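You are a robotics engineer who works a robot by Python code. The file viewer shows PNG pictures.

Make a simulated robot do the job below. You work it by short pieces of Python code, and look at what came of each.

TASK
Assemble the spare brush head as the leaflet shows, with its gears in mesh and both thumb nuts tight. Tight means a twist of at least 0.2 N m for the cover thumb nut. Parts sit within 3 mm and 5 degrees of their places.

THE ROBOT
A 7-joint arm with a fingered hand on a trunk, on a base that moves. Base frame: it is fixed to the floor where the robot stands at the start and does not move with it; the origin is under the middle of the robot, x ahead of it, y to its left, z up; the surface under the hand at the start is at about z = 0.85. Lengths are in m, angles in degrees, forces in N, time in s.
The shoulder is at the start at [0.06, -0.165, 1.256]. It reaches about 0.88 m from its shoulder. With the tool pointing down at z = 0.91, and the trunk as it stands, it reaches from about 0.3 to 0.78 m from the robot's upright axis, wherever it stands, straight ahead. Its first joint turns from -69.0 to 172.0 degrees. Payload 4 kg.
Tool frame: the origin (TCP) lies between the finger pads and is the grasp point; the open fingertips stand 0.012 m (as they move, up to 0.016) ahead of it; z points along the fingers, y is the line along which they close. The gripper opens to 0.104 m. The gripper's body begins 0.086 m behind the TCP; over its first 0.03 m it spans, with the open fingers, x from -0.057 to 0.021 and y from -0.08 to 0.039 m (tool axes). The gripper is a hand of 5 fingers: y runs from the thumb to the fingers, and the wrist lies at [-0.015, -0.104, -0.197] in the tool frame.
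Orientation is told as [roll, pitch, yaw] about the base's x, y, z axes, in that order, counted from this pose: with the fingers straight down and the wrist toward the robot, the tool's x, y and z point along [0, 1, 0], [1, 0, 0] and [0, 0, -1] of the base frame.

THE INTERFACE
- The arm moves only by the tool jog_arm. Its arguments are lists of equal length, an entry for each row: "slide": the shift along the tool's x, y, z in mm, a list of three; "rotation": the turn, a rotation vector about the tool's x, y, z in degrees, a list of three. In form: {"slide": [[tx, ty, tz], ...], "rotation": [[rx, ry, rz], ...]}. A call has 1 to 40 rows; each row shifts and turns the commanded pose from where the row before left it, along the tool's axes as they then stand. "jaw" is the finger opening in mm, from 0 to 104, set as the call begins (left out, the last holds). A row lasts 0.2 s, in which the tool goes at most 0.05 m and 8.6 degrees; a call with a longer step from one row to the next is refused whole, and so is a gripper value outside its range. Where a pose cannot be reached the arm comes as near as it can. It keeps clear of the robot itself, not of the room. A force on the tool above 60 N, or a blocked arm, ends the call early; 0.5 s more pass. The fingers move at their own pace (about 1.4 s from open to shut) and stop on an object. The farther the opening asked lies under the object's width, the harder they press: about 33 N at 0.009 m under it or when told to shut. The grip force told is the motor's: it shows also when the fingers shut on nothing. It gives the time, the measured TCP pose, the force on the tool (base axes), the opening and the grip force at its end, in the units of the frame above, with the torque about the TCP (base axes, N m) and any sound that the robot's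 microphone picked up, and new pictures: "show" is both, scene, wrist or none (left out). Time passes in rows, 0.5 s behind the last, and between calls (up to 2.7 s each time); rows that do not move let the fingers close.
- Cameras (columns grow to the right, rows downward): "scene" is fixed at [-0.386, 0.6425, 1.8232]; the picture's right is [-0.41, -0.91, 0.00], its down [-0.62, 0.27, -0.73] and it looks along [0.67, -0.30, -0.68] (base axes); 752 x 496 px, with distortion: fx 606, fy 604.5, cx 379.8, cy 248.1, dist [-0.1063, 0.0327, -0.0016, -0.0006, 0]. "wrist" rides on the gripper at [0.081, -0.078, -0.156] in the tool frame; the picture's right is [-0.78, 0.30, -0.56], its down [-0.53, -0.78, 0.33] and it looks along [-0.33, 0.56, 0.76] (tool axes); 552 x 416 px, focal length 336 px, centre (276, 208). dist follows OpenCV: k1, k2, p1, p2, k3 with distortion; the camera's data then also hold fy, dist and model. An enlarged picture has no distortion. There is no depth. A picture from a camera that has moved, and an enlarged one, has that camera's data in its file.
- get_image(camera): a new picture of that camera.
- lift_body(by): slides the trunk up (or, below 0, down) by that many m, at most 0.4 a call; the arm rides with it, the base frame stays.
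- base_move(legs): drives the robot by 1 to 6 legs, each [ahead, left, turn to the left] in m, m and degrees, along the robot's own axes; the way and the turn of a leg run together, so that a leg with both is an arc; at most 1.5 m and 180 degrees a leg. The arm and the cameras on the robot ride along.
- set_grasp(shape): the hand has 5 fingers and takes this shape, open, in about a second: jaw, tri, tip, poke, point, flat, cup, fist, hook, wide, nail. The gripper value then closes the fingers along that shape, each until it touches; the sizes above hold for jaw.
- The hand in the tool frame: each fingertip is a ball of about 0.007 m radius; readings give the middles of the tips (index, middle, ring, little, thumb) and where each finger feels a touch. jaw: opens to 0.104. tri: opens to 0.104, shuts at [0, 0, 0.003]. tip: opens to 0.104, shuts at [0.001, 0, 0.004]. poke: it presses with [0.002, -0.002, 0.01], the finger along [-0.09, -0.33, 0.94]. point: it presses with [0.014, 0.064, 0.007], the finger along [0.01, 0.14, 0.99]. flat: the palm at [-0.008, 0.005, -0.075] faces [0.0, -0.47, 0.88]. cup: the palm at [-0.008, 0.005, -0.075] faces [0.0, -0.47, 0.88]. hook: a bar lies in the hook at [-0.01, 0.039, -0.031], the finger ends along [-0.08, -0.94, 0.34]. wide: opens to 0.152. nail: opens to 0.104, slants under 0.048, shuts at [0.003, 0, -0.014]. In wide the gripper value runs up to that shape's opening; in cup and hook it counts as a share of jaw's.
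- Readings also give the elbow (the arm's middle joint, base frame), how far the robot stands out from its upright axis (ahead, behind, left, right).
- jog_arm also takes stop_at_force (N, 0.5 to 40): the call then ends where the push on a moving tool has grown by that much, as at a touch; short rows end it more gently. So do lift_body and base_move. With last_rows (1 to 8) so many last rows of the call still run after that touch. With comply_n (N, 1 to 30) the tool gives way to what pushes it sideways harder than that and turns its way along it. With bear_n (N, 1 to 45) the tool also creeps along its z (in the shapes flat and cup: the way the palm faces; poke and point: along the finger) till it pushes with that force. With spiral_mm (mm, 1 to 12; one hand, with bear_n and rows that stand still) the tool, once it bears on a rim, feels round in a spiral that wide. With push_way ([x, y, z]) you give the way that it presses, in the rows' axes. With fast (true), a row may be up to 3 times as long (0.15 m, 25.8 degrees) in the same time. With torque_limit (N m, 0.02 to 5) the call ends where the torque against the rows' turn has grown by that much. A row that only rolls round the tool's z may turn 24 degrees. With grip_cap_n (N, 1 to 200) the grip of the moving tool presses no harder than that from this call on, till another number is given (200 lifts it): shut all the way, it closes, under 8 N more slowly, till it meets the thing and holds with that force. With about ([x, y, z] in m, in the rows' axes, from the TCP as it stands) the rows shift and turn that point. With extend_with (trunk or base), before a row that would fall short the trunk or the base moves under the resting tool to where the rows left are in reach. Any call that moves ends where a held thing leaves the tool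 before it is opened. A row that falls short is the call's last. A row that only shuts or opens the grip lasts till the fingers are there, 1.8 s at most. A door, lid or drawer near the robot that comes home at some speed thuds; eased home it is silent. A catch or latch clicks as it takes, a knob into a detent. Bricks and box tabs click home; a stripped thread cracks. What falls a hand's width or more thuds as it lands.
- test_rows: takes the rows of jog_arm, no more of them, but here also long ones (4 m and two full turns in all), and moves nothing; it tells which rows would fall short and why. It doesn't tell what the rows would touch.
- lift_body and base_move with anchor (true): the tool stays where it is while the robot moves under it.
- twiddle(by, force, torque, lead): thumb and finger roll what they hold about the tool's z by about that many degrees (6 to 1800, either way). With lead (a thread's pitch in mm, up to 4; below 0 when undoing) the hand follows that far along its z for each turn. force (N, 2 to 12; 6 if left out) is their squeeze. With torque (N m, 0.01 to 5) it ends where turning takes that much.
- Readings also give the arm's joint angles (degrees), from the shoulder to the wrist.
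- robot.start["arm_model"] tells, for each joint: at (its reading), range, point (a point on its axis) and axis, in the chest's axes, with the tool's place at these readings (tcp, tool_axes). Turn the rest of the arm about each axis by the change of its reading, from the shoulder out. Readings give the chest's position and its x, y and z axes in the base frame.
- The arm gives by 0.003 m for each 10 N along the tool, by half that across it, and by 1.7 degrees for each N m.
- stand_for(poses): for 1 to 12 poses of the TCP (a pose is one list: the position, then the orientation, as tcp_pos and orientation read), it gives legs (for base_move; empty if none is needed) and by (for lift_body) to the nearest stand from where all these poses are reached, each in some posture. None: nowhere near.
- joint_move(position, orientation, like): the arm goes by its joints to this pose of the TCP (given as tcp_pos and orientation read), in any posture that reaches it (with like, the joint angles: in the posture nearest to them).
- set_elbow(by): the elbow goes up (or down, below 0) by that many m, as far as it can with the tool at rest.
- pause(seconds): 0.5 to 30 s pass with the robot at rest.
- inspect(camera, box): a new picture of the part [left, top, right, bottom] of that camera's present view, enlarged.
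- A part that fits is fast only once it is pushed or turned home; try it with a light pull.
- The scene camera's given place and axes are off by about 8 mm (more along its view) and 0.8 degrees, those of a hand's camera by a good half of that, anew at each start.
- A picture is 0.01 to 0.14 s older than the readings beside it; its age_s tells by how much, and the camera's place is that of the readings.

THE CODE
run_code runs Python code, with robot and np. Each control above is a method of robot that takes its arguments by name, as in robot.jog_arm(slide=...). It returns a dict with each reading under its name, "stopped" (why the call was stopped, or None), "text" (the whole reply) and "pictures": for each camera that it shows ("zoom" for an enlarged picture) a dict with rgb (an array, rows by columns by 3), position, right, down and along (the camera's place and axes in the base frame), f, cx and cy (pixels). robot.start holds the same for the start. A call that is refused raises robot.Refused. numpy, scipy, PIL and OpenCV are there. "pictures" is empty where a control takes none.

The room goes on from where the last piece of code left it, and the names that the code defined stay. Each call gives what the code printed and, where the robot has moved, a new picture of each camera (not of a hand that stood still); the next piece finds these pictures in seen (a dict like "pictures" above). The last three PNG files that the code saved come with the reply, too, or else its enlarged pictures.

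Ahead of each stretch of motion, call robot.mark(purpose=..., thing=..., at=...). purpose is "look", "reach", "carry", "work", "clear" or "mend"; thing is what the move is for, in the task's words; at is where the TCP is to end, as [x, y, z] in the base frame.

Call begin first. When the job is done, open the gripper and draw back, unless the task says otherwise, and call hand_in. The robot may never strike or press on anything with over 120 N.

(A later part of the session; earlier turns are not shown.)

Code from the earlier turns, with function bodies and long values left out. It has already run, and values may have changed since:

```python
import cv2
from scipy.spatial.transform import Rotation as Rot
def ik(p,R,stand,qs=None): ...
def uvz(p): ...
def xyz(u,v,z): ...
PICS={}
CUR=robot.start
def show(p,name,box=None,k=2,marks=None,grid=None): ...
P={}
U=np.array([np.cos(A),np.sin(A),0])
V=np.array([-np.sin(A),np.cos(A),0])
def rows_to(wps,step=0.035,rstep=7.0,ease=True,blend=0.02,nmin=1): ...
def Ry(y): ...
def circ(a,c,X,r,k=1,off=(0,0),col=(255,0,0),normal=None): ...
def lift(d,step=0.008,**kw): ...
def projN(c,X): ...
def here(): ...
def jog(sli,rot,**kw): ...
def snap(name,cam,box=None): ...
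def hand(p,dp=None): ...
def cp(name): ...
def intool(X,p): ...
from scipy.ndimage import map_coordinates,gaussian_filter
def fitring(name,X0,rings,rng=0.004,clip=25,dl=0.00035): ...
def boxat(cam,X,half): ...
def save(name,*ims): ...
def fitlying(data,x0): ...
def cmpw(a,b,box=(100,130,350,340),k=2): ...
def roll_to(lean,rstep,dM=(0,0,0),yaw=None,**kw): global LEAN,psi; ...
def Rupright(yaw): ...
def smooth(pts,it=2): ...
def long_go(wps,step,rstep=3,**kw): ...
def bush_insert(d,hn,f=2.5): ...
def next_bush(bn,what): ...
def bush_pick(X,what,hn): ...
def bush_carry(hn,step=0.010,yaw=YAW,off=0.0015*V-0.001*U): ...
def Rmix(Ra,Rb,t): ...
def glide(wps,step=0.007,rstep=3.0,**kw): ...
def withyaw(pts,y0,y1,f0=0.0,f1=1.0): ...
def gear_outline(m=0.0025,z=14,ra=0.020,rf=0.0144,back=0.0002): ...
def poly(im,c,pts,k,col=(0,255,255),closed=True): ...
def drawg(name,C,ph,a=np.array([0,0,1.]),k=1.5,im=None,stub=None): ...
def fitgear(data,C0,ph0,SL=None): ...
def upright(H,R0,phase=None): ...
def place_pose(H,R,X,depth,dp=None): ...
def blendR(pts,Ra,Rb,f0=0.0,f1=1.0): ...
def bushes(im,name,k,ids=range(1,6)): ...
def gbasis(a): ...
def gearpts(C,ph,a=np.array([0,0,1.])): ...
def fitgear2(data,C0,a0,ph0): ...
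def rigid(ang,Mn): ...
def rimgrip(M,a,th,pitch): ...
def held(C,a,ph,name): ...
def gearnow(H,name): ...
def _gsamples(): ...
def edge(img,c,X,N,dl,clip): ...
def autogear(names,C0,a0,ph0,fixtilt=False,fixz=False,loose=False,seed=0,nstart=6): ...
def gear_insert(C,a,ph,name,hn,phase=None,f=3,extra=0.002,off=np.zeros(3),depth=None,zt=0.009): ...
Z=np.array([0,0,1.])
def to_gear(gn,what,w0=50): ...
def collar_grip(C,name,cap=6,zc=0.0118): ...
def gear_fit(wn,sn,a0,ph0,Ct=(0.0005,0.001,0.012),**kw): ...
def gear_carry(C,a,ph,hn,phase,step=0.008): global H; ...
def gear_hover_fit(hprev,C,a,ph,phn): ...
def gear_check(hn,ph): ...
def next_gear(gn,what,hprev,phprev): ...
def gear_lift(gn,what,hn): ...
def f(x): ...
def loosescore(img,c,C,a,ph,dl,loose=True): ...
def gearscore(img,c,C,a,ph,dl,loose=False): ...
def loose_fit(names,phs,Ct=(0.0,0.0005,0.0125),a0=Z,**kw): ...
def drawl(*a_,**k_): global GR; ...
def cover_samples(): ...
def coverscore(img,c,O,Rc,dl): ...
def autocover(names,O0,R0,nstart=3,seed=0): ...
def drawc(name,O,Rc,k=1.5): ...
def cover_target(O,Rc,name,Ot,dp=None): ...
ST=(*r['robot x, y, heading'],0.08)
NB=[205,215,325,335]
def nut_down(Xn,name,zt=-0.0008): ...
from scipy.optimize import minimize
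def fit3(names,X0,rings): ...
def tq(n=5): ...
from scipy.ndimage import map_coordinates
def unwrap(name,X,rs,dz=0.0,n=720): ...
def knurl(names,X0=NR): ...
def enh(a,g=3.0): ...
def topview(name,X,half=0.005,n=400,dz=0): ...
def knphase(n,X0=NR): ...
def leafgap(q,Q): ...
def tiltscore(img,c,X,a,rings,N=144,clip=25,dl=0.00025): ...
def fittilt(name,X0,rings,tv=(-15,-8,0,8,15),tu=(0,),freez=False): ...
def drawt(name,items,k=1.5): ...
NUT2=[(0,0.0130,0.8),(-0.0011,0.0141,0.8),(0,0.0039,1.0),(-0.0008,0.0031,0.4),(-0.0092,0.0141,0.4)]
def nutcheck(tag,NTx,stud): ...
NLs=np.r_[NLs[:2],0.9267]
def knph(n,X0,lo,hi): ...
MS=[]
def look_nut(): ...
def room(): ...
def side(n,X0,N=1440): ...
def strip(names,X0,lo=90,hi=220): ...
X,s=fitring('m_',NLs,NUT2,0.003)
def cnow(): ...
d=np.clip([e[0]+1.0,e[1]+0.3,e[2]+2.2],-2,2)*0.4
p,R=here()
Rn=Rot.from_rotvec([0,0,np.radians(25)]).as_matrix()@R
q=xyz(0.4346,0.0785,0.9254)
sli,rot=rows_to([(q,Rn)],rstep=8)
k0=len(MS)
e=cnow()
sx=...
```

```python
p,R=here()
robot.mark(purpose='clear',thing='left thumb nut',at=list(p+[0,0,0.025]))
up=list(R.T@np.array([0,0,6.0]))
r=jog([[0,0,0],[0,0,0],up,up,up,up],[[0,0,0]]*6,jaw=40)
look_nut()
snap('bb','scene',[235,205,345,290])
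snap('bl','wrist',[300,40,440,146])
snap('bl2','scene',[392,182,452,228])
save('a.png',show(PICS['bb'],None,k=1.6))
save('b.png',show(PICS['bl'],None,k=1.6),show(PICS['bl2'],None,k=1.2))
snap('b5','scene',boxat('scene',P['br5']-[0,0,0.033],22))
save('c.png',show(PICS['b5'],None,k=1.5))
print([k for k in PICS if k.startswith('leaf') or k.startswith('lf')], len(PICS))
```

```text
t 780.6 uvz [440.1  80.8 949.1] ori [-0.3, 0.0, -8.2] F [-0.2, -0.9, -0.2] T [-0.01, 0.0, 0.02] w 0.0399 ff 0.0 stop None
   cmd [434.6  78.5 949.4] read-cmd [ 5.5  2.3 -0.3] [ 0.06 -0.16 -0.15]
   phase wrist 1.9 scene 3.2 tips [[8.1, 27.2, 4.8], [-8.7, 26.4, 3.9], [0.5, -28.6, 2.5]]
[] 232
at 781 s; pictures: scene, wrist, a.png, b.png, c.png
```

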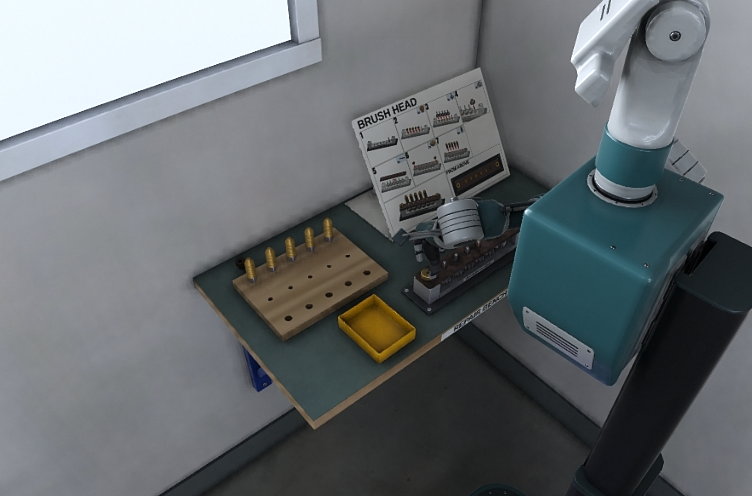

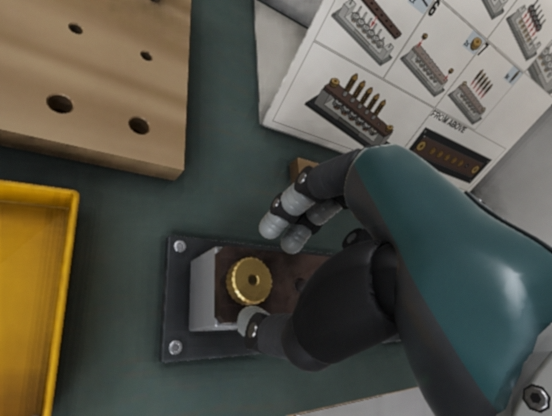

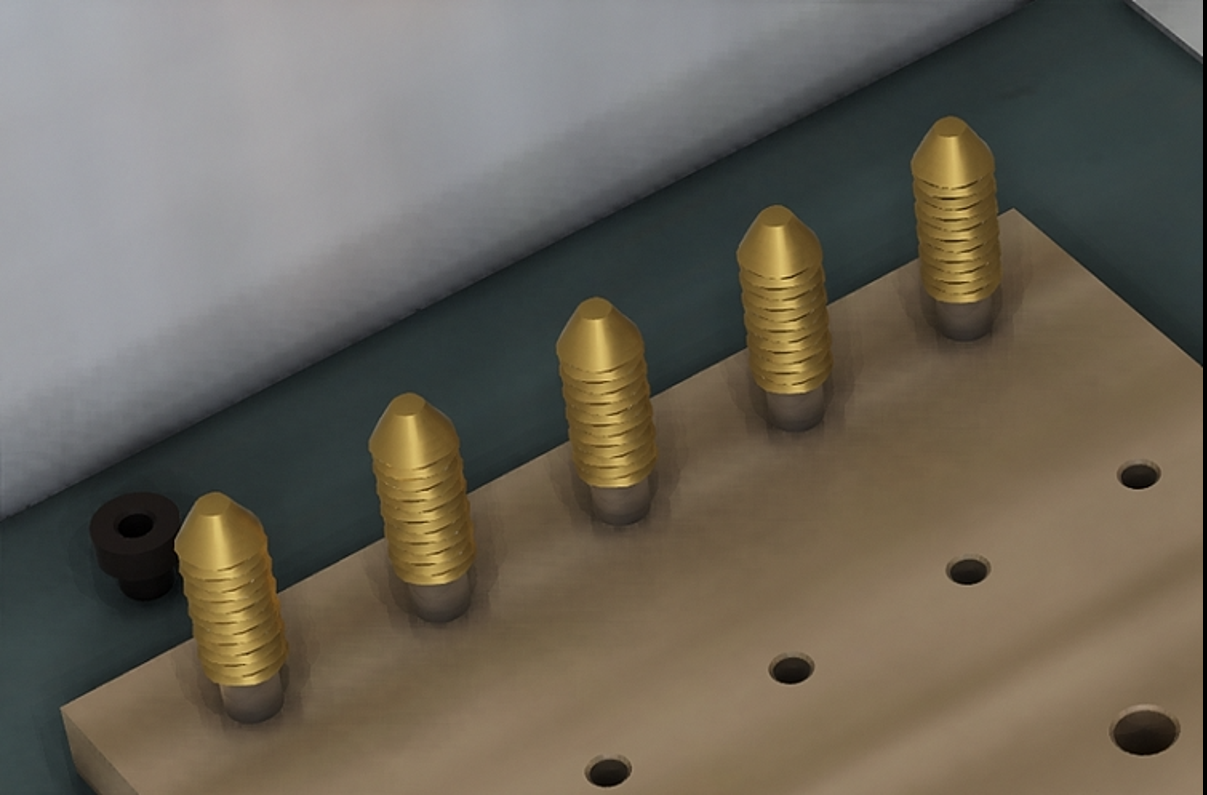

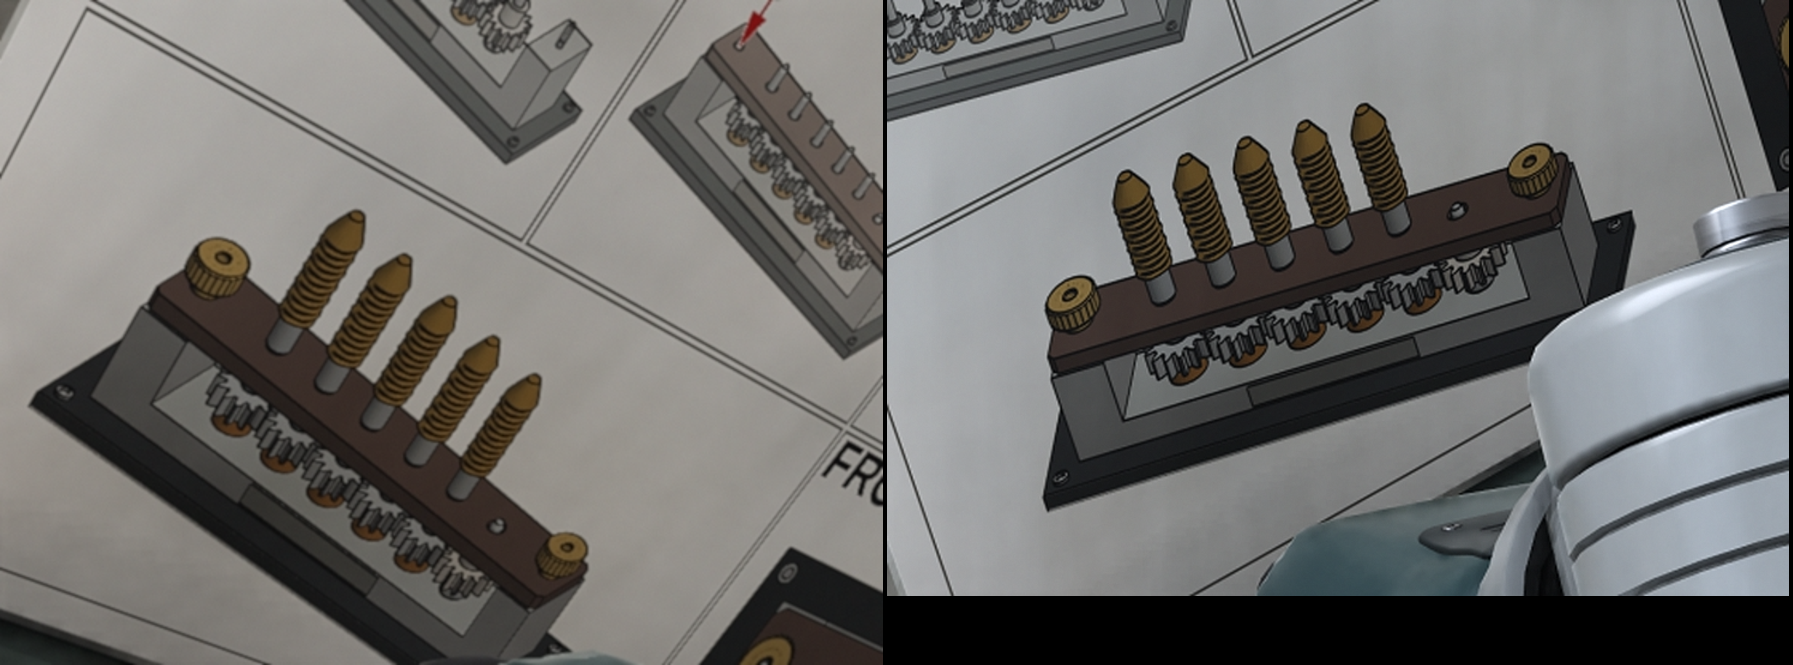

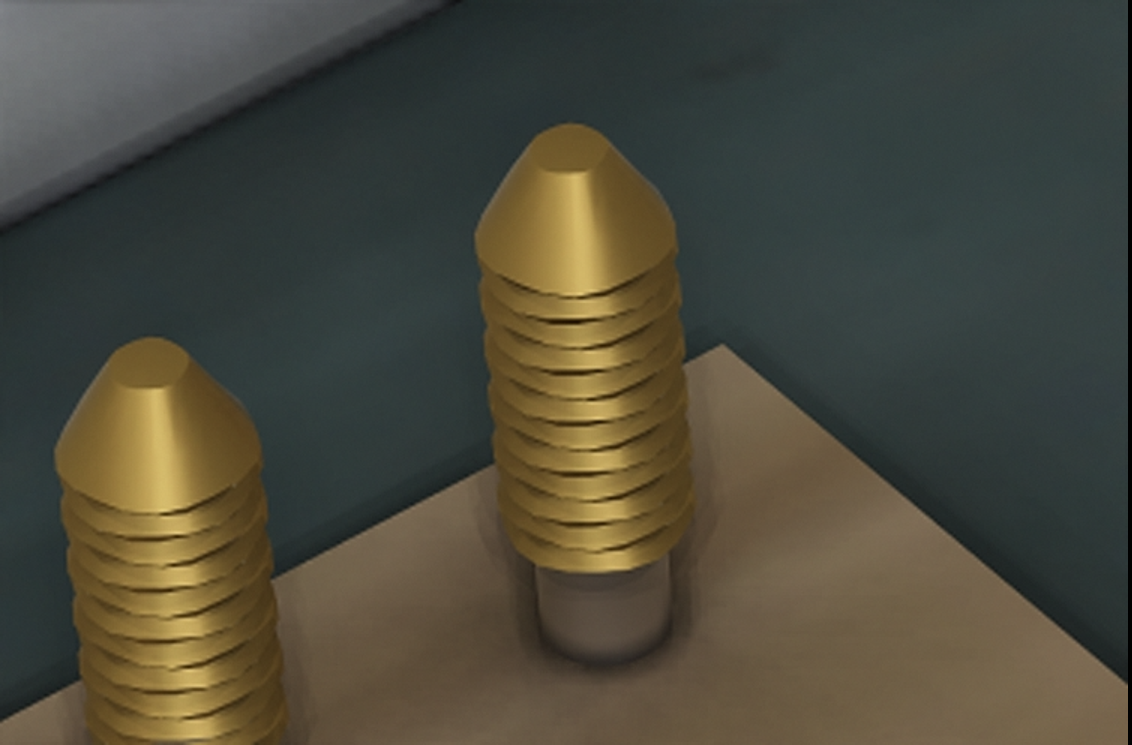

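```python
BRr=[(0,0.004,1.0),(-0.014,0.010,0.8),(-0.066,0.007,0.4)]
BRs=[(-0.015,-0.047,0.0100,0.0100,1.0),(-0.053,-0.065,0.007,0.007,0.6),(-0.001,-0.013,0.0044,0.0096,0.8)]
def silpts(c,X,a,seg,off,n=24):
    z0,z1,r0,r1,w=seg;t=np.linspace(0,1,n);C=X+np.outer(z0+(z1-z0)*t,a);r_=r0+(r1-r0)*t
    out=[]
    d=c['position']-C;dp_=d-np.outer(d@a,a);L=np.linalg.norm(dp_,axis=1);e1=dp_/L[:,None];e2=np.cross(a,e1)
    k=(r1-r0)/(z1-z0);cs=np.clip((r_+k*(d@a))/L,-0.99,0.99);sn=np.sqrt(1-cs**2)
    for sg in (1,-1):
        e=e1*cs[:,None]+sg*e2*sn[:,None];out.append(C+e*r_[:,None]+sg*e2*off)
    return np.vstack(out)
def cdiff(img,A,B):
    return np.sqrt(sum((map_coordinates(img[...,k],A.T[::-1],order=1,mode='nearest')-map_coordinates(img[...,k],B.T[::-1],order=1,mode='nearest'))**2 for k in range(3)))
def brscore(img,c,X,a,dl=0.0004,clip=35,rings=None,segs=None):
    a=a/np.linalg.norm(a);s=tiltscore(img,c,X,a,rings or BRr,72,clip,dl)
    for seg in (segs or BRs):
        s+=seg[4]*np.minimum(cdiff(img,projN(c,silpts(c,X,a,seg,-dl)),projN(c,silpts(c,X,a,seg,dl))),clip).mean()
    return s
def drawb(name,items,k=1.5,im=None):
    c=cp(name)
    if im is None: im=show(PICS[name],None,k=k)
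    for X,a in items:
        for dz,r_,*_ in BRr: circ(im,c,X+a*dz,r_,k,normal=a,col=(0,255,255))
        for seg in BRs:
            for q in (projN(c,silpts(c,X,a,seg,0,8))+.5)*k-.5:
                if np.abs(q).max()<5000: cv2.circle(im,(int(q[0]*16),int(q[1]*16)),20,(255,0,255),-1,cv2.LINE_AA,4)
    return im
save('a.png',drawb('b5',[(P['br5'],Z),(P['br4'],Z)],1.5))
print([ (uvz(P['br%d'%i])*1000).round(1) for i in range(1,6)])
print(ST)
for i in range(1,6):
    for yaw in (16.7,30,45):
        q,e,m=ik(P['br%d'%i]-[0,0,0.0185],Ry(yaw),ST,np.array([53.8,20,-69.9,62.3,15.1,-68.5,49.8]));print(i,yaw,q.round(0),round(e,1),round(m,1))
```

```text
[array([705.7, 350.4, 936.7]), array([705.8, 298.3, 936.7]), array([704.9, 246.3, 936.7]), array([705. , 194.8, 936.7]), array([705.2, 143. , 936.7])]
(-0.0287, 0.1449, 22.1, 0.08)
Traceback (most recent call last):
  File "code223", line 32, in <module>
    q,e,m=ik(P['br%d'%i]-[0,0,0.0185],Ry(yaw),ST,np.array([53.8,20,-69.9,62.3,15.1,-68.5,49.8]));print(i,yaw,q.round(0),round(e,1),round(m,1))
          ~~^^^^^^^^^^^^^^^^^^^^^^^^^^^^^^^^^^^^^^^^^^^^^^^^^^^^^^^^^^^^^^^^^^^^^^^^^^^^^^^^^^^^
  File "code7", line 24, in ik
    s=least_squares(f,qs,bounds=(RG[:,0],RG[:,1]),max_nfev=40)
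  File "code7", line 22, in f
    a,B,_=fk(q)
          ~~^^^
  File "code7", line 11, in fk
    pts.append(R@PT[i]+t)
               ~^~~~~~
ValueError: matmul: Input operand 1 has a mismatch in its core dimension 0, with gufunc signature (n?,k),(k,m?)->(n?,m?) (size 2 is different from 3)
at 781 s; pictures: a.png
```

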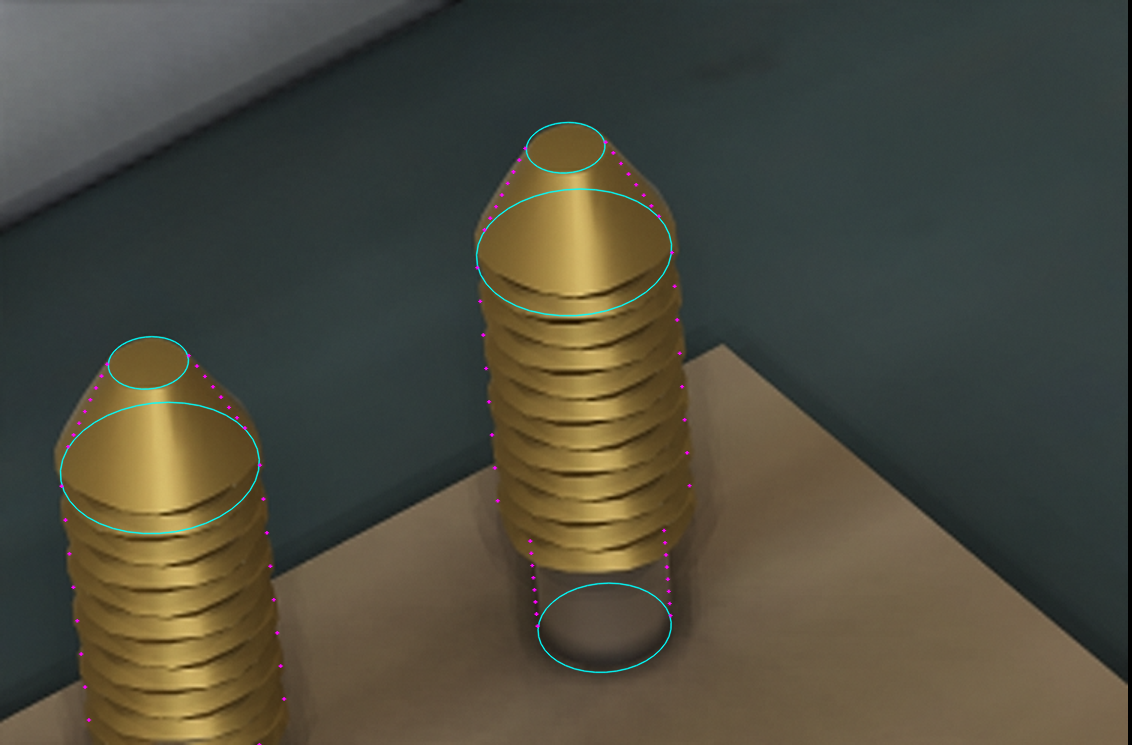

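```python
BRr=[(0,0.0041,1.0),(-0.0112,0.0103,0.6),(-0.0655,0.0069,0.3)]
BRs=[(-0.012,-0.046,0.0103,0.0103,1.0),(-0.056,-0.064,0.0069,0.0069,0.6),(-0.001,-0.0105,0.00465,0.0099,1.0)]
def fitbr(names,X0,a0=None,tilt=True,freez=False,starts=((0,0),),rings=None,segs=None):
    data=[(cp(n),gaussian_filter(PICS[n]['rgb'].astype(np.float32),(0.8,0.8,0))) for n in names];a0=Z if a0 is None else a0
    def un(x):
        X=X0+(x[0]*U+x[1]*V+(x[-1]*Z if freez else 0))/1000
        a=a0+(np.radians(x[2]*1.5)*U+np.radians(x[3]*1.5)*V if tilt else 0);return X,a/np.linalg.norm(a)
    n=2+2*tilt+freez;best=None
    for s_ in starts:
        x0=np.zeros(n);x0[:len(s_)]=s_
        for dl in (0.0008,0.00035):
            o=minimize(lambda x:-sum(brscore(img,c,*un(x),dl=dl,rings=rings,segs=segs) for c,img in data),x0,method='Nelder-Mead',options=dict(xatol=0.02,fatol=0.02,initial_simplex=x0+np.vstack([np.zeros(n),np.eye(n)*(0.7 if dl>0.0005 else 0.25)])))
            x0=o.x
        if best is None or o.fun<best.fun:best=o
    X,a=un(best.x);return X,a,-best.fun
def pb(X,a,s=0): return 'top %s tilt %s bottom %s s %.0f'%((uvz(X)*1000).round(1),np.degrees(np.arcsin([a@U,a@V])).round(1),(uvz(X-a*0.066)*1000).round(1),s)
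BT={}
for i in range(1,6):
    snap('bs%d'%i,'scene',boxat('scene',P['br%d'%i]-[0,0,0.033],24))
    X,a,s=fitbr(['bs%d'%i],P['br%d'%i],tilt=False);BT[i]=X;print(i,pb(X,a,s))
save('a.png',drawb('bs5',[(BT[5],Z)],1.2),drawb('bs1',[(BT[1],Z)],1.2))
print(robot.start['arm_model'].keys() if isinstance(robot.start['arm_model'],dict) else robot.start['arm_model'])
for i in range(1,6):
    for yaw in (16.7,30,45):
        s,ro=rows_to([(BT[i]+[0,0,0.03],Ry(yaw)),(BT[i]-[0,0,0.0185],Ry(yaw))],step=0.03)
        print(i,yaw,robot.test_rows(slide=s,rotation=ro)['text'].split('\nfingertips')[0][:400])
```

```text
1 top [705.2 350.8 936.7] tilt [0. 0.] bottom [705.2 350.8 870.7] s 133
2 top [705.1 298.8 936.7] tilt [0. 0.] bottom [705.1 298.8 870.7] s 129
3 top [704.9 246.9 936.7] tilt [0. 0.] bottom [704.9 246.9 870.7] s 128
4 top [704.9 195.  936.7] tilt [0. 0.] bottom [704.9 195.  870.7] s 130
5 top [704.8 142.9 936.7] tilt [0. 0.] bottom [704.8 142.9 870.7] s 130
dict_keys(['at', 'range', 'point', 'axis', 'slides', 'tcp', 'tool_axes'])
1 16.7 every row is in reach
1 30 every row is in reach
1 45 every row is in reach
2 16.7 every row is in reach
2 30 every row is in reach
2 45 every row is in reach
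3 16.7 every row is in reach
3 30 every row is in reach
3 45 every row is in reach
4 16.7 every row is in reach
4 30 every row is in reach
4 45 every row is in reach
5 16.7 every row is in reach
5 30 every row is in reach
5 45 every row is in reach
at 781 s; pictures: scene, wrist, a.png
```

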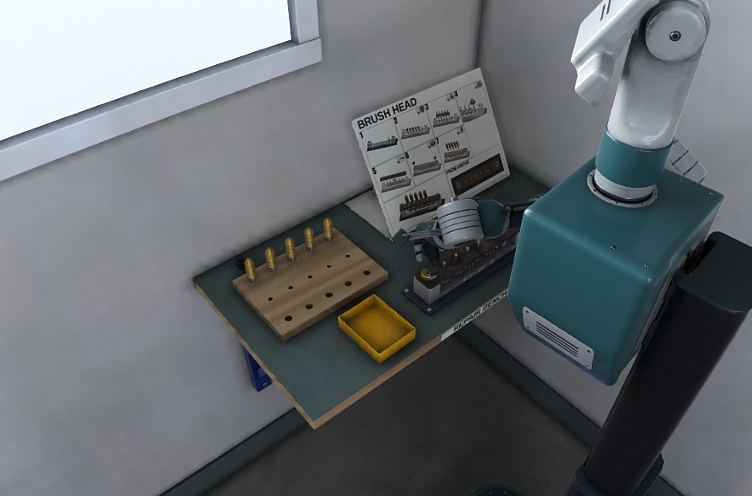

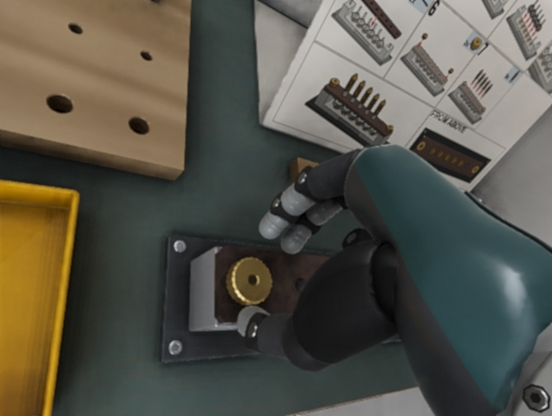

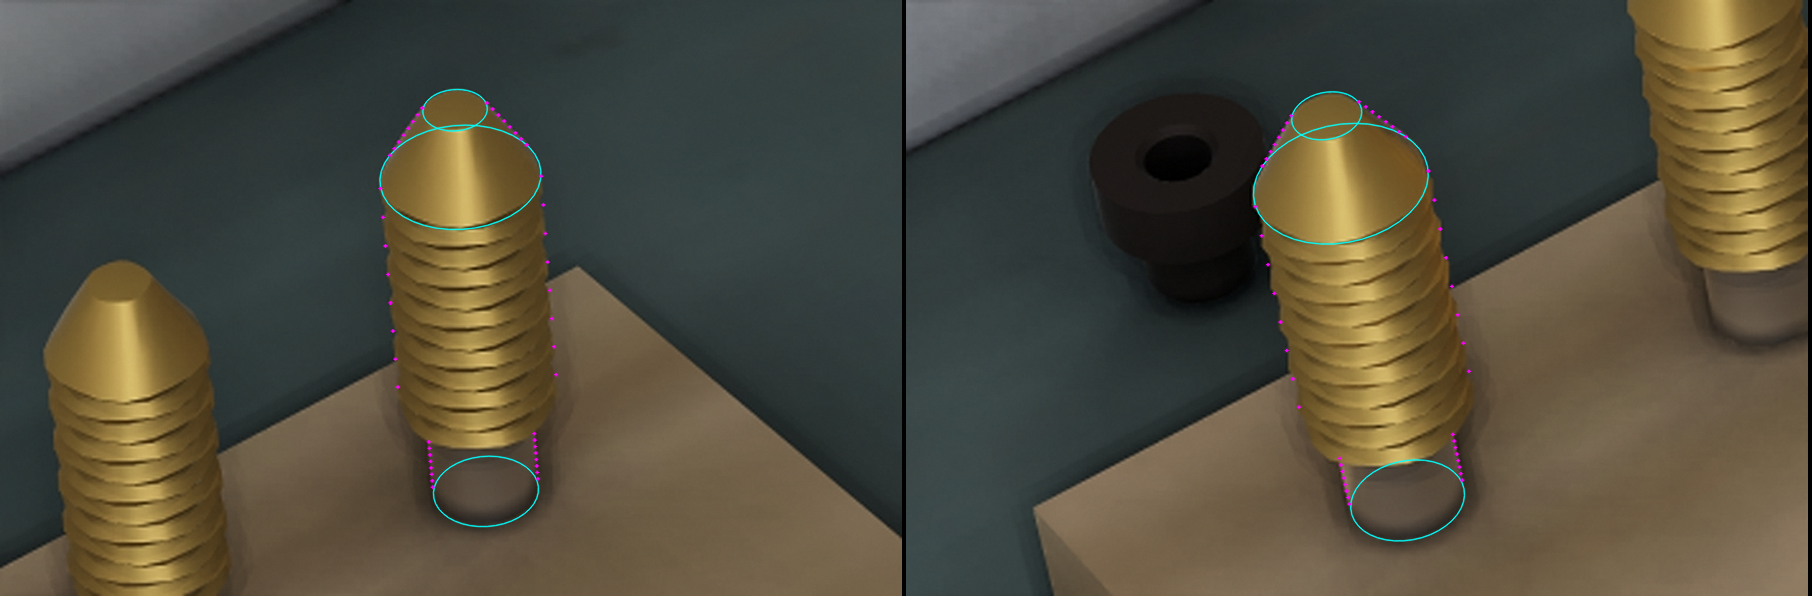

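```python
PT_=np.array(robot.start['arm_model']['point']);PT=PT_
GRIP=np.array([0.0002,-0.0005,-0.0185])   # brush top in the tool frame
WB=[190,215,330,321]
def br_reach(i,yaw,via,dp=(0.003,0,-0.0005),**kw):
    p,R=here();Rn=Ry(yaw);q=BT[i]-Rn@GRIP-xyz(*dp)
    pts=smooth([p]+via+[q+[0,0,0.058],q+[0,0,0.028]])
    low=[a for a in pts if uvz(a)[0]>0.64 and np.linalg.norm((a-q)[:2])>0.008 and a[2]<0.953];assert not low,low
    wps=blendR(pts,R,Rn,0.1,0.8)
    s1,r1=rows_to(wps+[(q+[0,0,0.0279],Rn)],step=0.024,rstep=6)
    n=4;s2=[list(Rn.T@np.array([0,0,-27.9/n]))]*n
    t=robot.test_rows(slide=s1+s2,rotation=r1+[[0,0,0]]*n)['text'];assert t.startswith('every'),t
    print('leaflet gap',min(round(leafgap(a,b)) for a,b in wps))
    robot.mark(purpose='reach',thing='brush',at=list(q))
    r=jog(s1+s2,r1+[[0,0,0]]*n,jaw=40,**kw)
    return br_see(i)
def br_see(i):
    snap('g','wrist',WB);X,a,s=fitbr(['g'],BT[i],tilt=False,starts=((0,0),(1.5,0),(-1.5,0),(0,1.5),(0,-1.5)))
    e=intool(X,PICS['g']);print(pb(X,a,s),'in tool',(e*1000).round(2),(np.array(CUR['fingertips'])[[0,1,4]]*1000).tolist())
    snap('gs','scene',boxat('scene',BT[i]-[0,0,0.025],26))
    save('a.png',drawb('g',[(X,a)],1.5),drawb('gs',[(BT[i],Z)],1.1));return e
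e=br_reach(5,16.7,[xyz(0.52,0.125,0.975)])
```

```text
leaflet gap 65
t 784.7 uvz [707.4 142.4 919. ] ori [-0.1, -0.1, 16.4] F [-0.7, -0.3, 1.4] T [0.01, 0.02, -0.02] w 0.0399 ff 0.0 stop None
   cmd [702.3297 142.7027 918.7301] read-cmd [ 5.  -0.3  0.3] [-0.07 -0.12 -0.3 ]
top [704.9 142.4 936.7] tilt [0. 0.] bottom [704.9 142.4 870.7] s 96 in tool [  0.27  -1.85 -18.92] [[8.1, 27.2, 4.8], [-8.7, 26.4, 3.9], [0.5, -28.6, 2.5]]
at 785 s; pictures: scene, wrist, a.png
```

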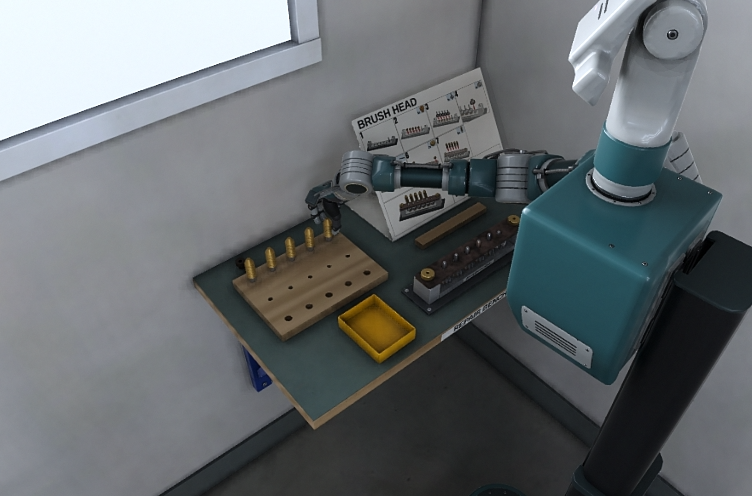

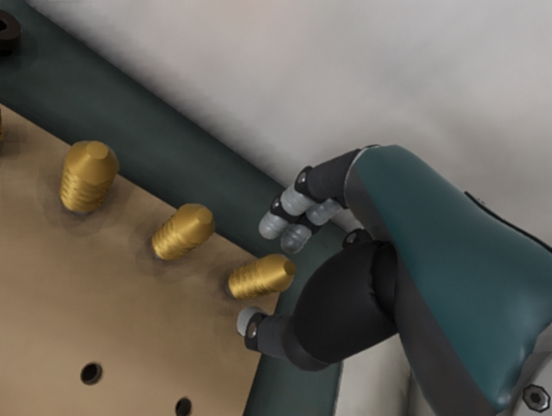

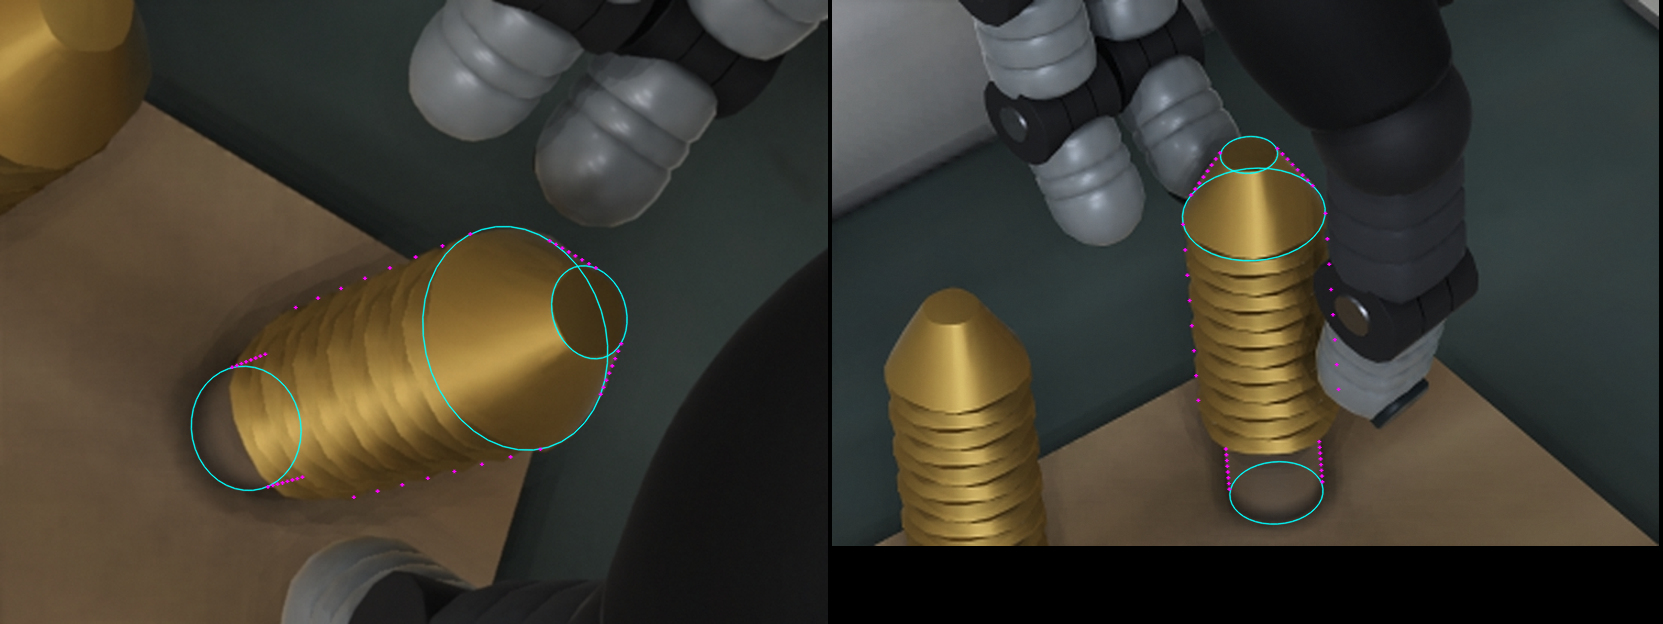

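```python
def br_state(tag,Xtool,atool=None,scene=True,draw_=True):
    snap(tag,'wrist',WB);T_,R_=hand(PICS[tag]);X0=T_+R_@Xtool;a0=Z if atool is None else R_@atool;names=[tag]
    if scene: snap(tag+'s','scene',boxat('scene',X0-[0,0,0.033],28));names.append(tag+'s')
    res={}
    for n in names:
        X,a,s=fitbr([n],X0,a0,starts=((0,0),(1,0),(-1,0),(0,1),(0,-1)));res[n]=(X,a);print('  ',n,pb(X,a,s),'tool',(intool(X,PICS[tag])*1000).round(1))
    if draw_: save('a.png',*[drawb(n,[res[n]],1.5 if n==tag else 1.1) for n in names])
    return res
def br_grip(e,cap=6):
    d=(e-np.array([0.0002,-0.0010,e[2]]))*1000;d=np.where(np.abs(d)>0.9,d-np.sign(d)*0.5,0);assert np.abs(d).max()<5
    r=jog([list(d)]+[[0,0,0]]*7,[[0,0,0]]*8,jaw=0,grip_cap_n=cap)
    print((np.array(r['fingertips'])[[0,1,4]]*1000).tolist());return r
r=br_grip(e)
res=br_state('g1',np.array([0.0002,-0.001,e[2]]))
X,a=res['g1']
if sum(t is not None for t in r['touch'])==3 and a[2]>np.cos(np.radians(4)):
    robot.mark(purpose='carry',thing='brush',at=list(P['h5']+[0,0,0.09]))
    im0=drawb('g1',[res['g1']],1.2)
    r=lift(0.022,step=0.0045)
    res=br_state('g2',intool(X,PICS['g1']))
    save('b.png',im0)
```

```text
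t 787.7 uvz [707.3 142.3 919.1] ori [-0.1, -0.1, 16.4] F [0.7, 0.0, -0.1] T [-0.02, -0.02, -0.01] w 0.01 ff 6.1 stop None
   | mean force: [0.04, 0.08, 0.13]
   | touch: [[0.0065, 0.0047, 0.0033], [-0.0062, 0.0047, 0.0047], -, -, [0.0004, -0.0107, 0.0029]]
   cmd [702.3297 142.7027 918.7301] read-cmd [ 5.  -0.4  0.4] [-0.07 -0.12 -0.3 ]
[[9.0, 9.4, 3.2], [-8.200000000000001, 10.3, 4.4], [-0.1, -16.7, 3.4]]
   g1 top [705.  142.7 936.8] tilt [0.  1.2] bottom [705.  141.3 870.9] s 94 tool [  0.7  -1.7 -18.9]
   g1s top [705.1 143.2 936.8] tilt [0.6 0.7] bottom [704.4 142.4 870.8] s 101 tool [  1.1  -1.6 -18.9]
t 789.5 uvz [706.5 141.7 939.8] ori [-0.1, -0.1, 16.4] F [-0.6, 0.9, 0.6] T [-0.02, -0.01, 0.05] w 0.009 ff 5.5 stop None
   | touch: [[0.0066, 0.0051, 0.004], [-0.0054, 0.0051, 0.0036], -, -, [0.0005, -0.0109, 0.003]]
   cmd [702.3297 142.7027 940.7301] read-cmd [ 4.2 -1.  -0.9] [-0.07 -0.12 -0.3 ]
   g2 top [704.4 142.5 958. ] tilt [-1.9  1.8] bottom [706.5 140.4 892. ] s 93 tool [  0.9  -2.1 -18.9]
   g2s top [705.8 142.5 958. ] tilt [-0.5  1. ] bottom [706.5 141.3 892. ] s 95 tool [  0.9  -0.6 -18.9]
at 789 s; pictures: scene, wrist, a.png, b.png
```

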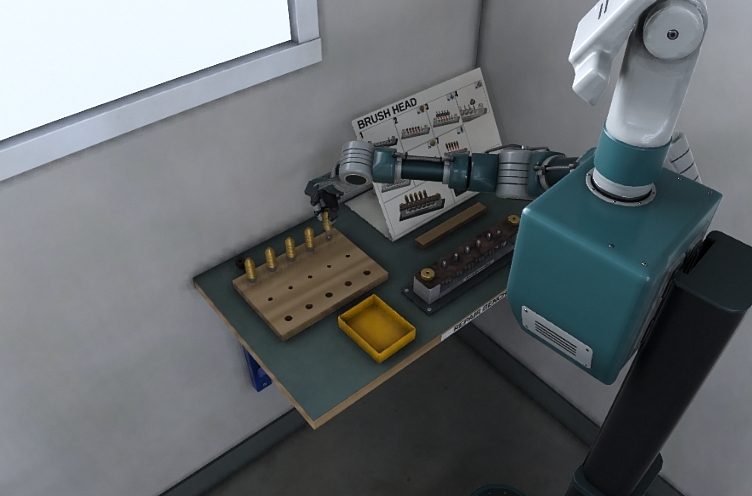

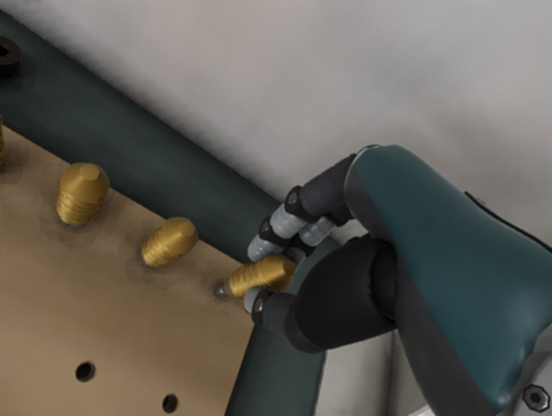

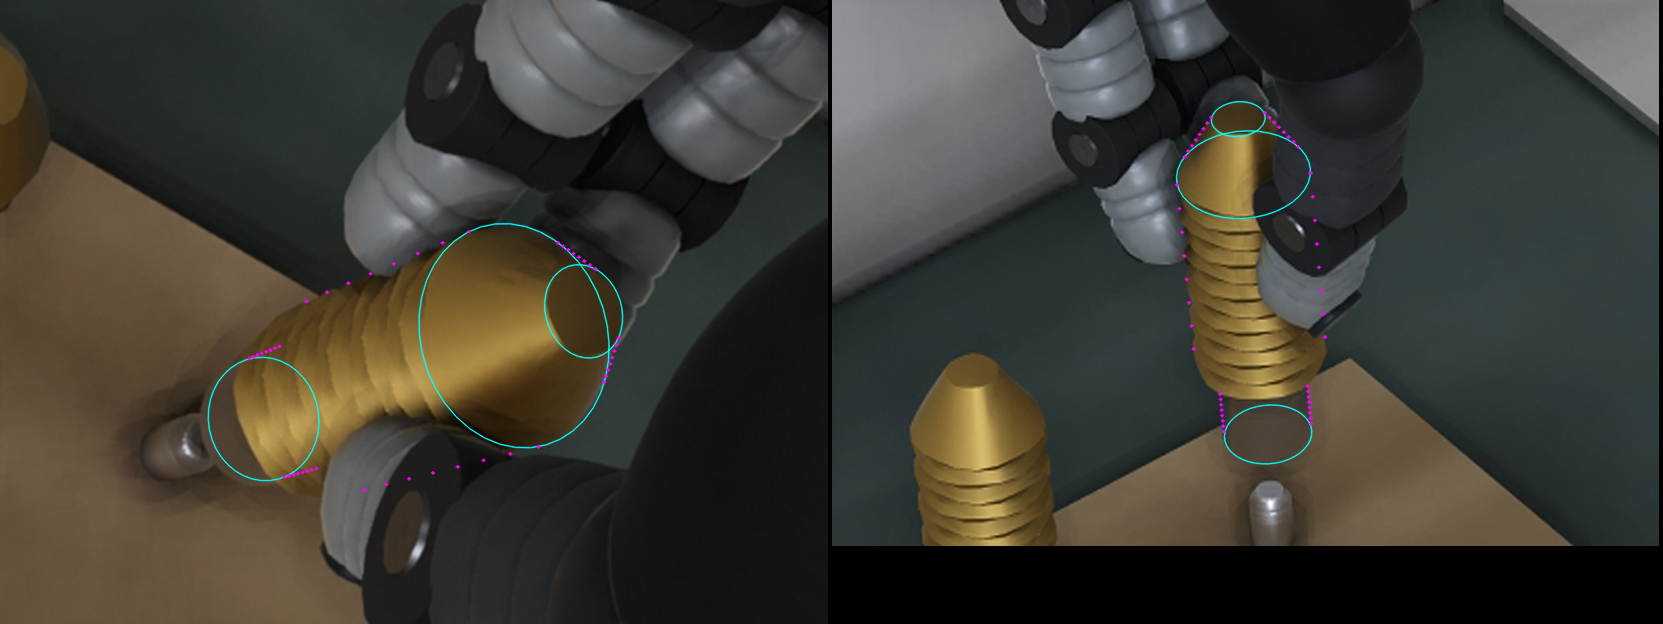

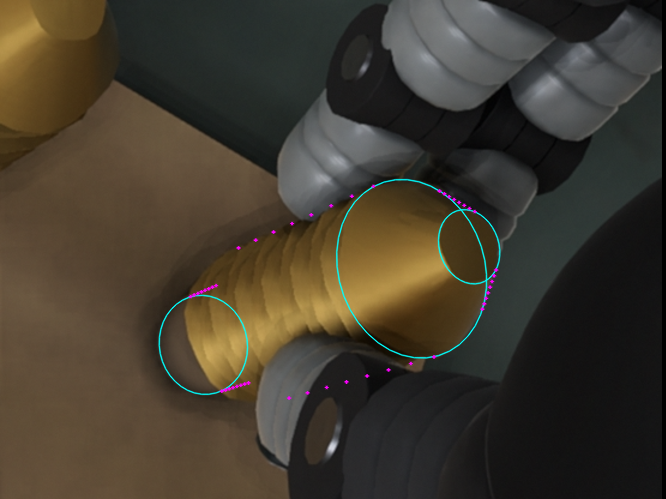

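```python
SH={i:P['h%d'%i]+[0,0,0.056] for i in range(1,6)}
def br_hold(tag,res):
    X,a=res[tag];T_,R_=hand(PICS[tag]);return dict(X=R_.T@(X-T_),a=R_.T@a)
def br_carry(k,H,via,yaw=16.7,dp=(0.0028,-0.0003,0.0),gap=0.006,fix=0.6):
    p,R=here();Rn=Ry(yaw)
    a=Rn@H['a'];w=np.cross(a,Z);Rn=Rot.from_rotvec(w*fix).as_matrix()@Rn
    q=SH[k]+[0,0,gap]-Rn@(H['X']-H['a']*0.066)-xyz(*dp)
    pts=smooth([p]+via+[q]);wps=blendR(pts,R,Rn,0.05,0.9)
    L=np.linalg.norm(np.diff(np.array([p]+pts),axis=0),axis=1).sum();step=max(0.010,L/37.2)
    s1,r1=rows_to(wps,step=step,rstep=3);t=robot.test_rows(slide=s1,rotation=r1)['text'];assert t.startswith('every'),t
    print('target',uvz(q)*1000,'rows',len(s1),'step',step,'leaflet gap',min(round(leafgap(a,b)) for a,b in wps))
    robot.mark(purpose='carry',thing='brush',at=list(q-[0,0,gap+0.014]))
    return jog(s1,r1)
SHR=[(0,0.0027,1.0),(-0.0022,0.004,0.4)]
def br_look(tag,k,H):
    res=br_state(tag,H['X'],H['a'],draw_=False);ims=[]
    for n in res:
        kk=1.5 if n==tag else 1.1;im=drawb(n,[res[n]],kk);c=cp(n)
        for j in range(1,k+1):
            for dz,r_ in ((0,0.0027),(-0.0156,0.004)): circ(im,c,SH[j]+[0,0,dz],r_,kk,normal=Z,col=(0,255,0))
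        ims.append(im)
    save('a.png',*ims);print('   shaft',(uvz(SH[k])*1000).round(1));return res
H=br_hold('g2',res)
r=br_carry(5,H,[xyz(0.66,0.137,0.972),xyz(0.55,0.03,0.990),xyz(0.475,-0.10,0.988)])
print(r['joint angles'],uvz(r['elbow'])*1000)
res=br_look('p0',5,H)
```

```text
target [ 435.7891 -109.8662  980.6287] rows 39 step 0.01048147984664069 leaflet gap 48
t 797.6 uvz [ 437.4 -110.7  980.8] ori [0.5, 0.8, 16.4] F [-0.2, 0.0, -0.6] T [0.03, 0.01, -0.01] w 0.0087 ff 5.8 stop None
   | touch: [[0.006, 0.0064, 0.0049], [-0.0057, 0.0052, 0.0038], -, -, [0.0002, -0.011, 0.0027]]
   cmd [ 435.7891 -109.8662  980.6287] read-cmd [ 1.7 -0.8  0.2] [-0.44 -0.43 -0.3 ]
[17.4, 86.4, -49.7, 130.4, 28.0, -50.7, 72.5] [ 140.9013 -346.3997 1305.7   ]
   p0 top [ 437.6 -110.9  999. ] tilt [ 3.6 -1.7] bottom [ 433.4 -108.9  933.1] s 109 tool [  0.3  -0.8 -18.9]
   p0s top [ 437.1 -109.9  999. ] tilt [2.2 0.1] bottom [ 434.7 -109.9  933. ] s 118 tool [  1.3  -1.2 -18.9]
   shaft [ 437.7 -110.5  927.6]
at 798 s; pictures: scene, wrist, a.png
```

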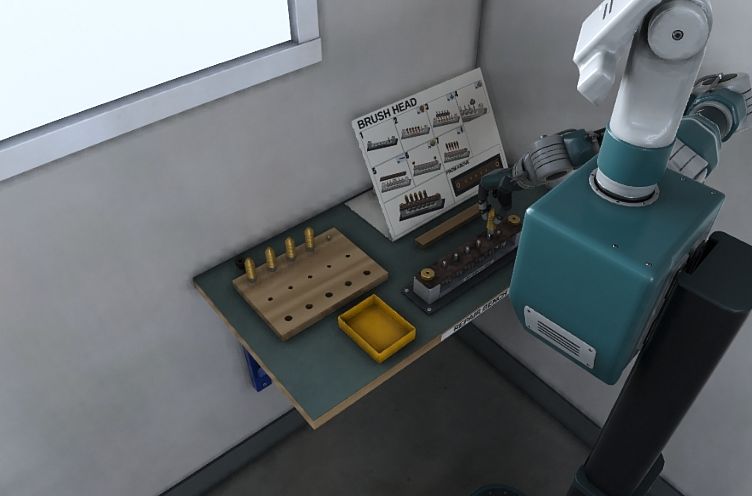

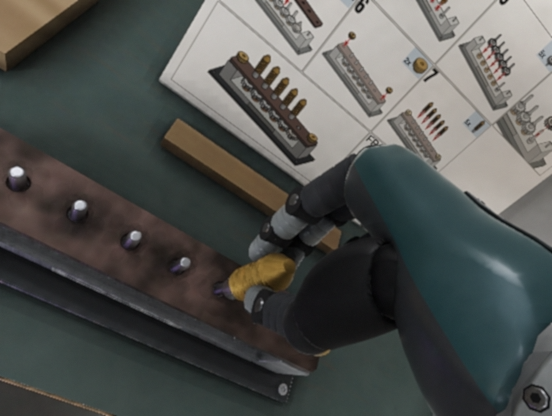

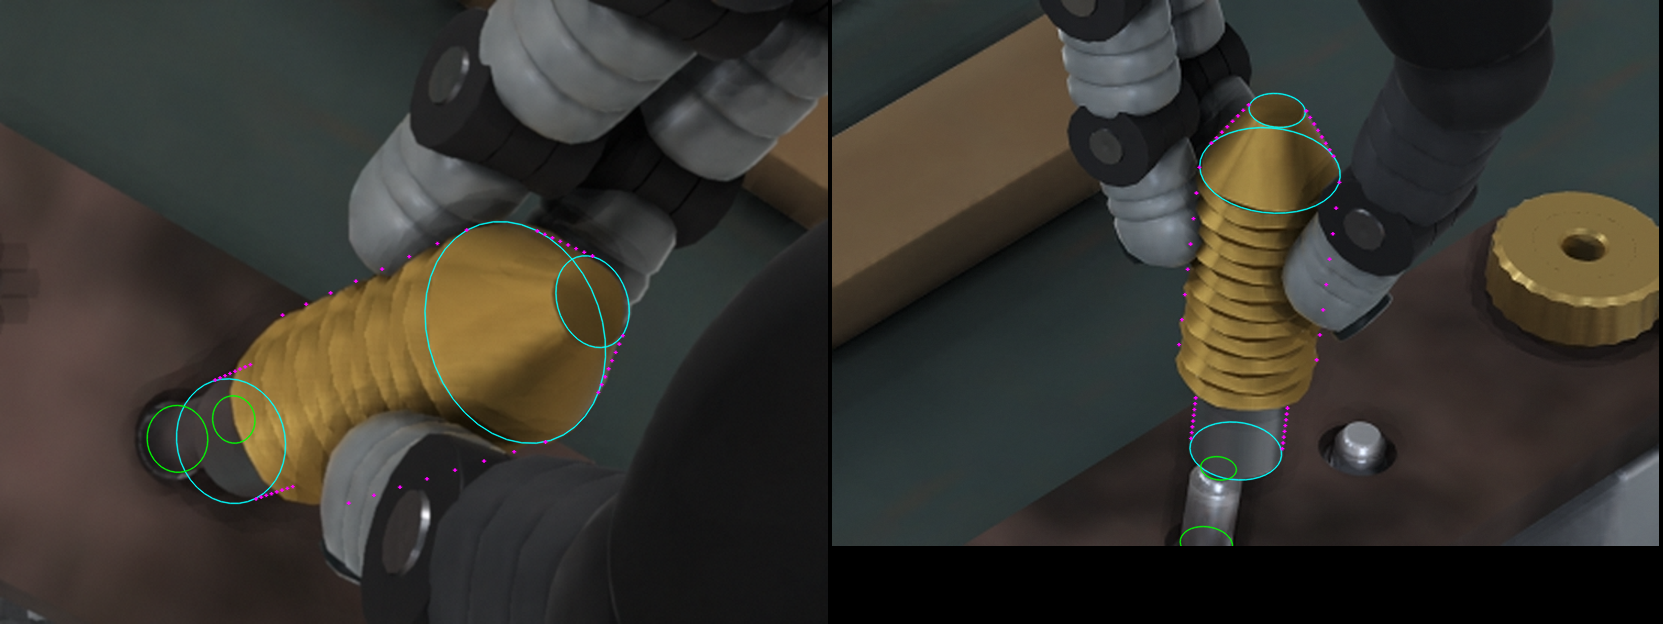

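```python
def arcscore(img,c,X,a,dz,r_,dl,clip=35,half=55):
    C=X+a*dz;d=c['position']-C;e1=d-a*(d@a);e1/=np.linalg.norm(e1);e2=np.cross(a,e1)
    t=np.radians(np.linspace(-half,half,24));e=np.outer(np.cos(t),e1)+np.outer(np.sin(t),e2)
    return np.minimum(cdiff(img,projN(c,C+e*(r_-dl)),projN(c,C+e*(r_+dl))),clip).mean()
for n,X in (('g',fitbr(['g'],BT[5],tilt=False)[0]),('bs5',BT[5]),('bs3',BT[3]),('bs1',BT[1])):
    c=cp(n);img=gaussian_filter(PICS[n]['rgb'].astype(np.float32),(0.8,0.8,0))
    for r_ in (0.0085,0.0093,0.010):
        zs=np.arange(-0.055,-0.044,0.00025);sc=[arcscore(img,c,X,Z,z,r_,0.0004,80,50) for z in zs];print(n,r_,round(zs[np.argmax(sc)]*1000,2),round(max(sc),1),end=' | ')
    zs=np.arange(-0.070,-0.060,0.00025);sc=[arcscore(img,c,X,Z,z,0.0069,0.0004,80,60) for z in zs];print('ferrule',round(zs[np.argmax(sc)]*1000,2),round(max(sc),1))
```

```text
g 0.0085 -52.5 54.8 | g 0.0093 -51.0 60.0 | g 0.01 -49.5 65.7 | ferrule -61.25 21.1
bs5 0.0085 -47.0 59.1 | bs5 0.0093 -50.0 61.0 | bs5 0.01 -49.25 61.4 | ferrule -63.25 21.7
bs3 0.0085 -50.75 59.1 | bs3 0.0093 -50.0 60.7 | bs3 0.01 -49.25 60.2 | ferrule -63.5 25.8
bs1 0.0085 -51.25 56.3 | bs1 0.0093 -50.25 59.9 | bs1 0.01 -49.5 59.8 | ferrule -63.5 24.5
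at 798 s; pictures: none, as the robot has not moved
```

```python
BRr=[(0,0.0041,1.0),(-0.0112,0.0103,0.6)]
def brscore(img,c,X,a,dl=0.0004,clip=35,rings=None,segs=None):
    a=a/np.linalg.norm(a);s=tiltscore(img,c,X,a,rings or BRr,72,clip,dl)
    for seg in (segs or BRs):
        s+=seg[4]*np.minimum(cdiff(img,projN(c,silpts(c,X,a,seg,-dl)),projN(c,silpts(c,X,a,seg,dl))),clip).mean()
    return s+0.9*arcscore(img,c,X,a,-0.0494,0.010,dl,70,50)
def drawb(name,items,k=1.5,im=None):
    c=cp(name)
    if im is None: im=show(PICS[name],None,k=k)
    for X,a in items:
        for dz,r_,*_ in BRr+[(-0.0494,0.010),(-0.066,0.0069)]: circ(im,c,X+a*dz,r_,k,normal=a,col=(0,255,255))
        for seg in BRs:
            for q in (projN(c,silpts(c,X,a,seg,0,8))+.5)*k-.5:
                if np.abs(q).max()<5000: cv2.circle(im,(int(q[0]*16),int(q[1]*16)),20,(255,0,255),-1,cv2.LINE_AA,4)
    return im
for n in ('g','gs','g1','g1s','bs3'):
    print(n,pb(*fitbr([n],BT[3] if n=='bs3' else BT[5],starts=((0,0),(0,0,1,0),(0,0,-1,0),(0,0,0,1),(0,0,0,-1)))))
def br_state(tag,Xtool,atool=None,scene=True,draw_=True):
    snap(tag,'wrist',WB);T_,R_=hand(PICS[tag]);X0=T_+R_@Xtool;a0=Z if atool is None else R_@atool;names=[tag]
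    if scene: snap(tag+'s','scene',boxat('scene',X0-[0,0,0.038],30));names.append(tag+'s')
    res={}
    for n in names:
        X,a,s=fitbr([n],X0,a0,starts=((0,0),(1,0,1.5,0),(-1,0,-1.5,0),(0,1,0,1.5),(0,-1,0,-1.5)));res[n]=(X,a);print('  ',n,pb(X,a,s),'tool',(intool(X,PICS[tag])*1000).round(1))
    if draw_: save('a.png',*[drawb(n,[res[n]],1.5 if n==tag else 1.1) for n in names])
    return res
H=br_hold('p0',res)
res=br_look('p0',5,H)
```

```text
g top [704.9 142.4 936.7] tilt [ 0.  -0.1] bottom [704.9 142.5 870.7] s 145
gs top [704.8 142.9 936.7] tilt [-0.2  0.1] bottom [705.1 142.8 870.7] s 169
g1 top [705.1 142.5 936.7] tilt [0.4 0.5] bottom [704.6 141.9 870.7] s 142
g1s top [705.2 143.1 936.7] tilt [-0.  1.] bottom [705.2 141.9 870.7] s 149
bs3 top [705.1 246.8 936.7] tilt [ 0.2 -0.2] bottom [704.9 247.  870.7] s 175
   p0 top [ 437.4 -110.7  999. ] tilt [ 2.5 -0.3] bottom [ 434.6 -110.3  933. ] s 169 tool [  0.5  -0.9 -18.9]
   p0s top [ 437.1 -110.   999. ] tilt [ 2.3 -0.1] bottom [ 434.4 -109.8  933. ] s 169 tool [  1.2  -1.2 -18.9]
   shaft [ 437.7 -110.5  927.6]
at 798 s; pictures: a.png
```

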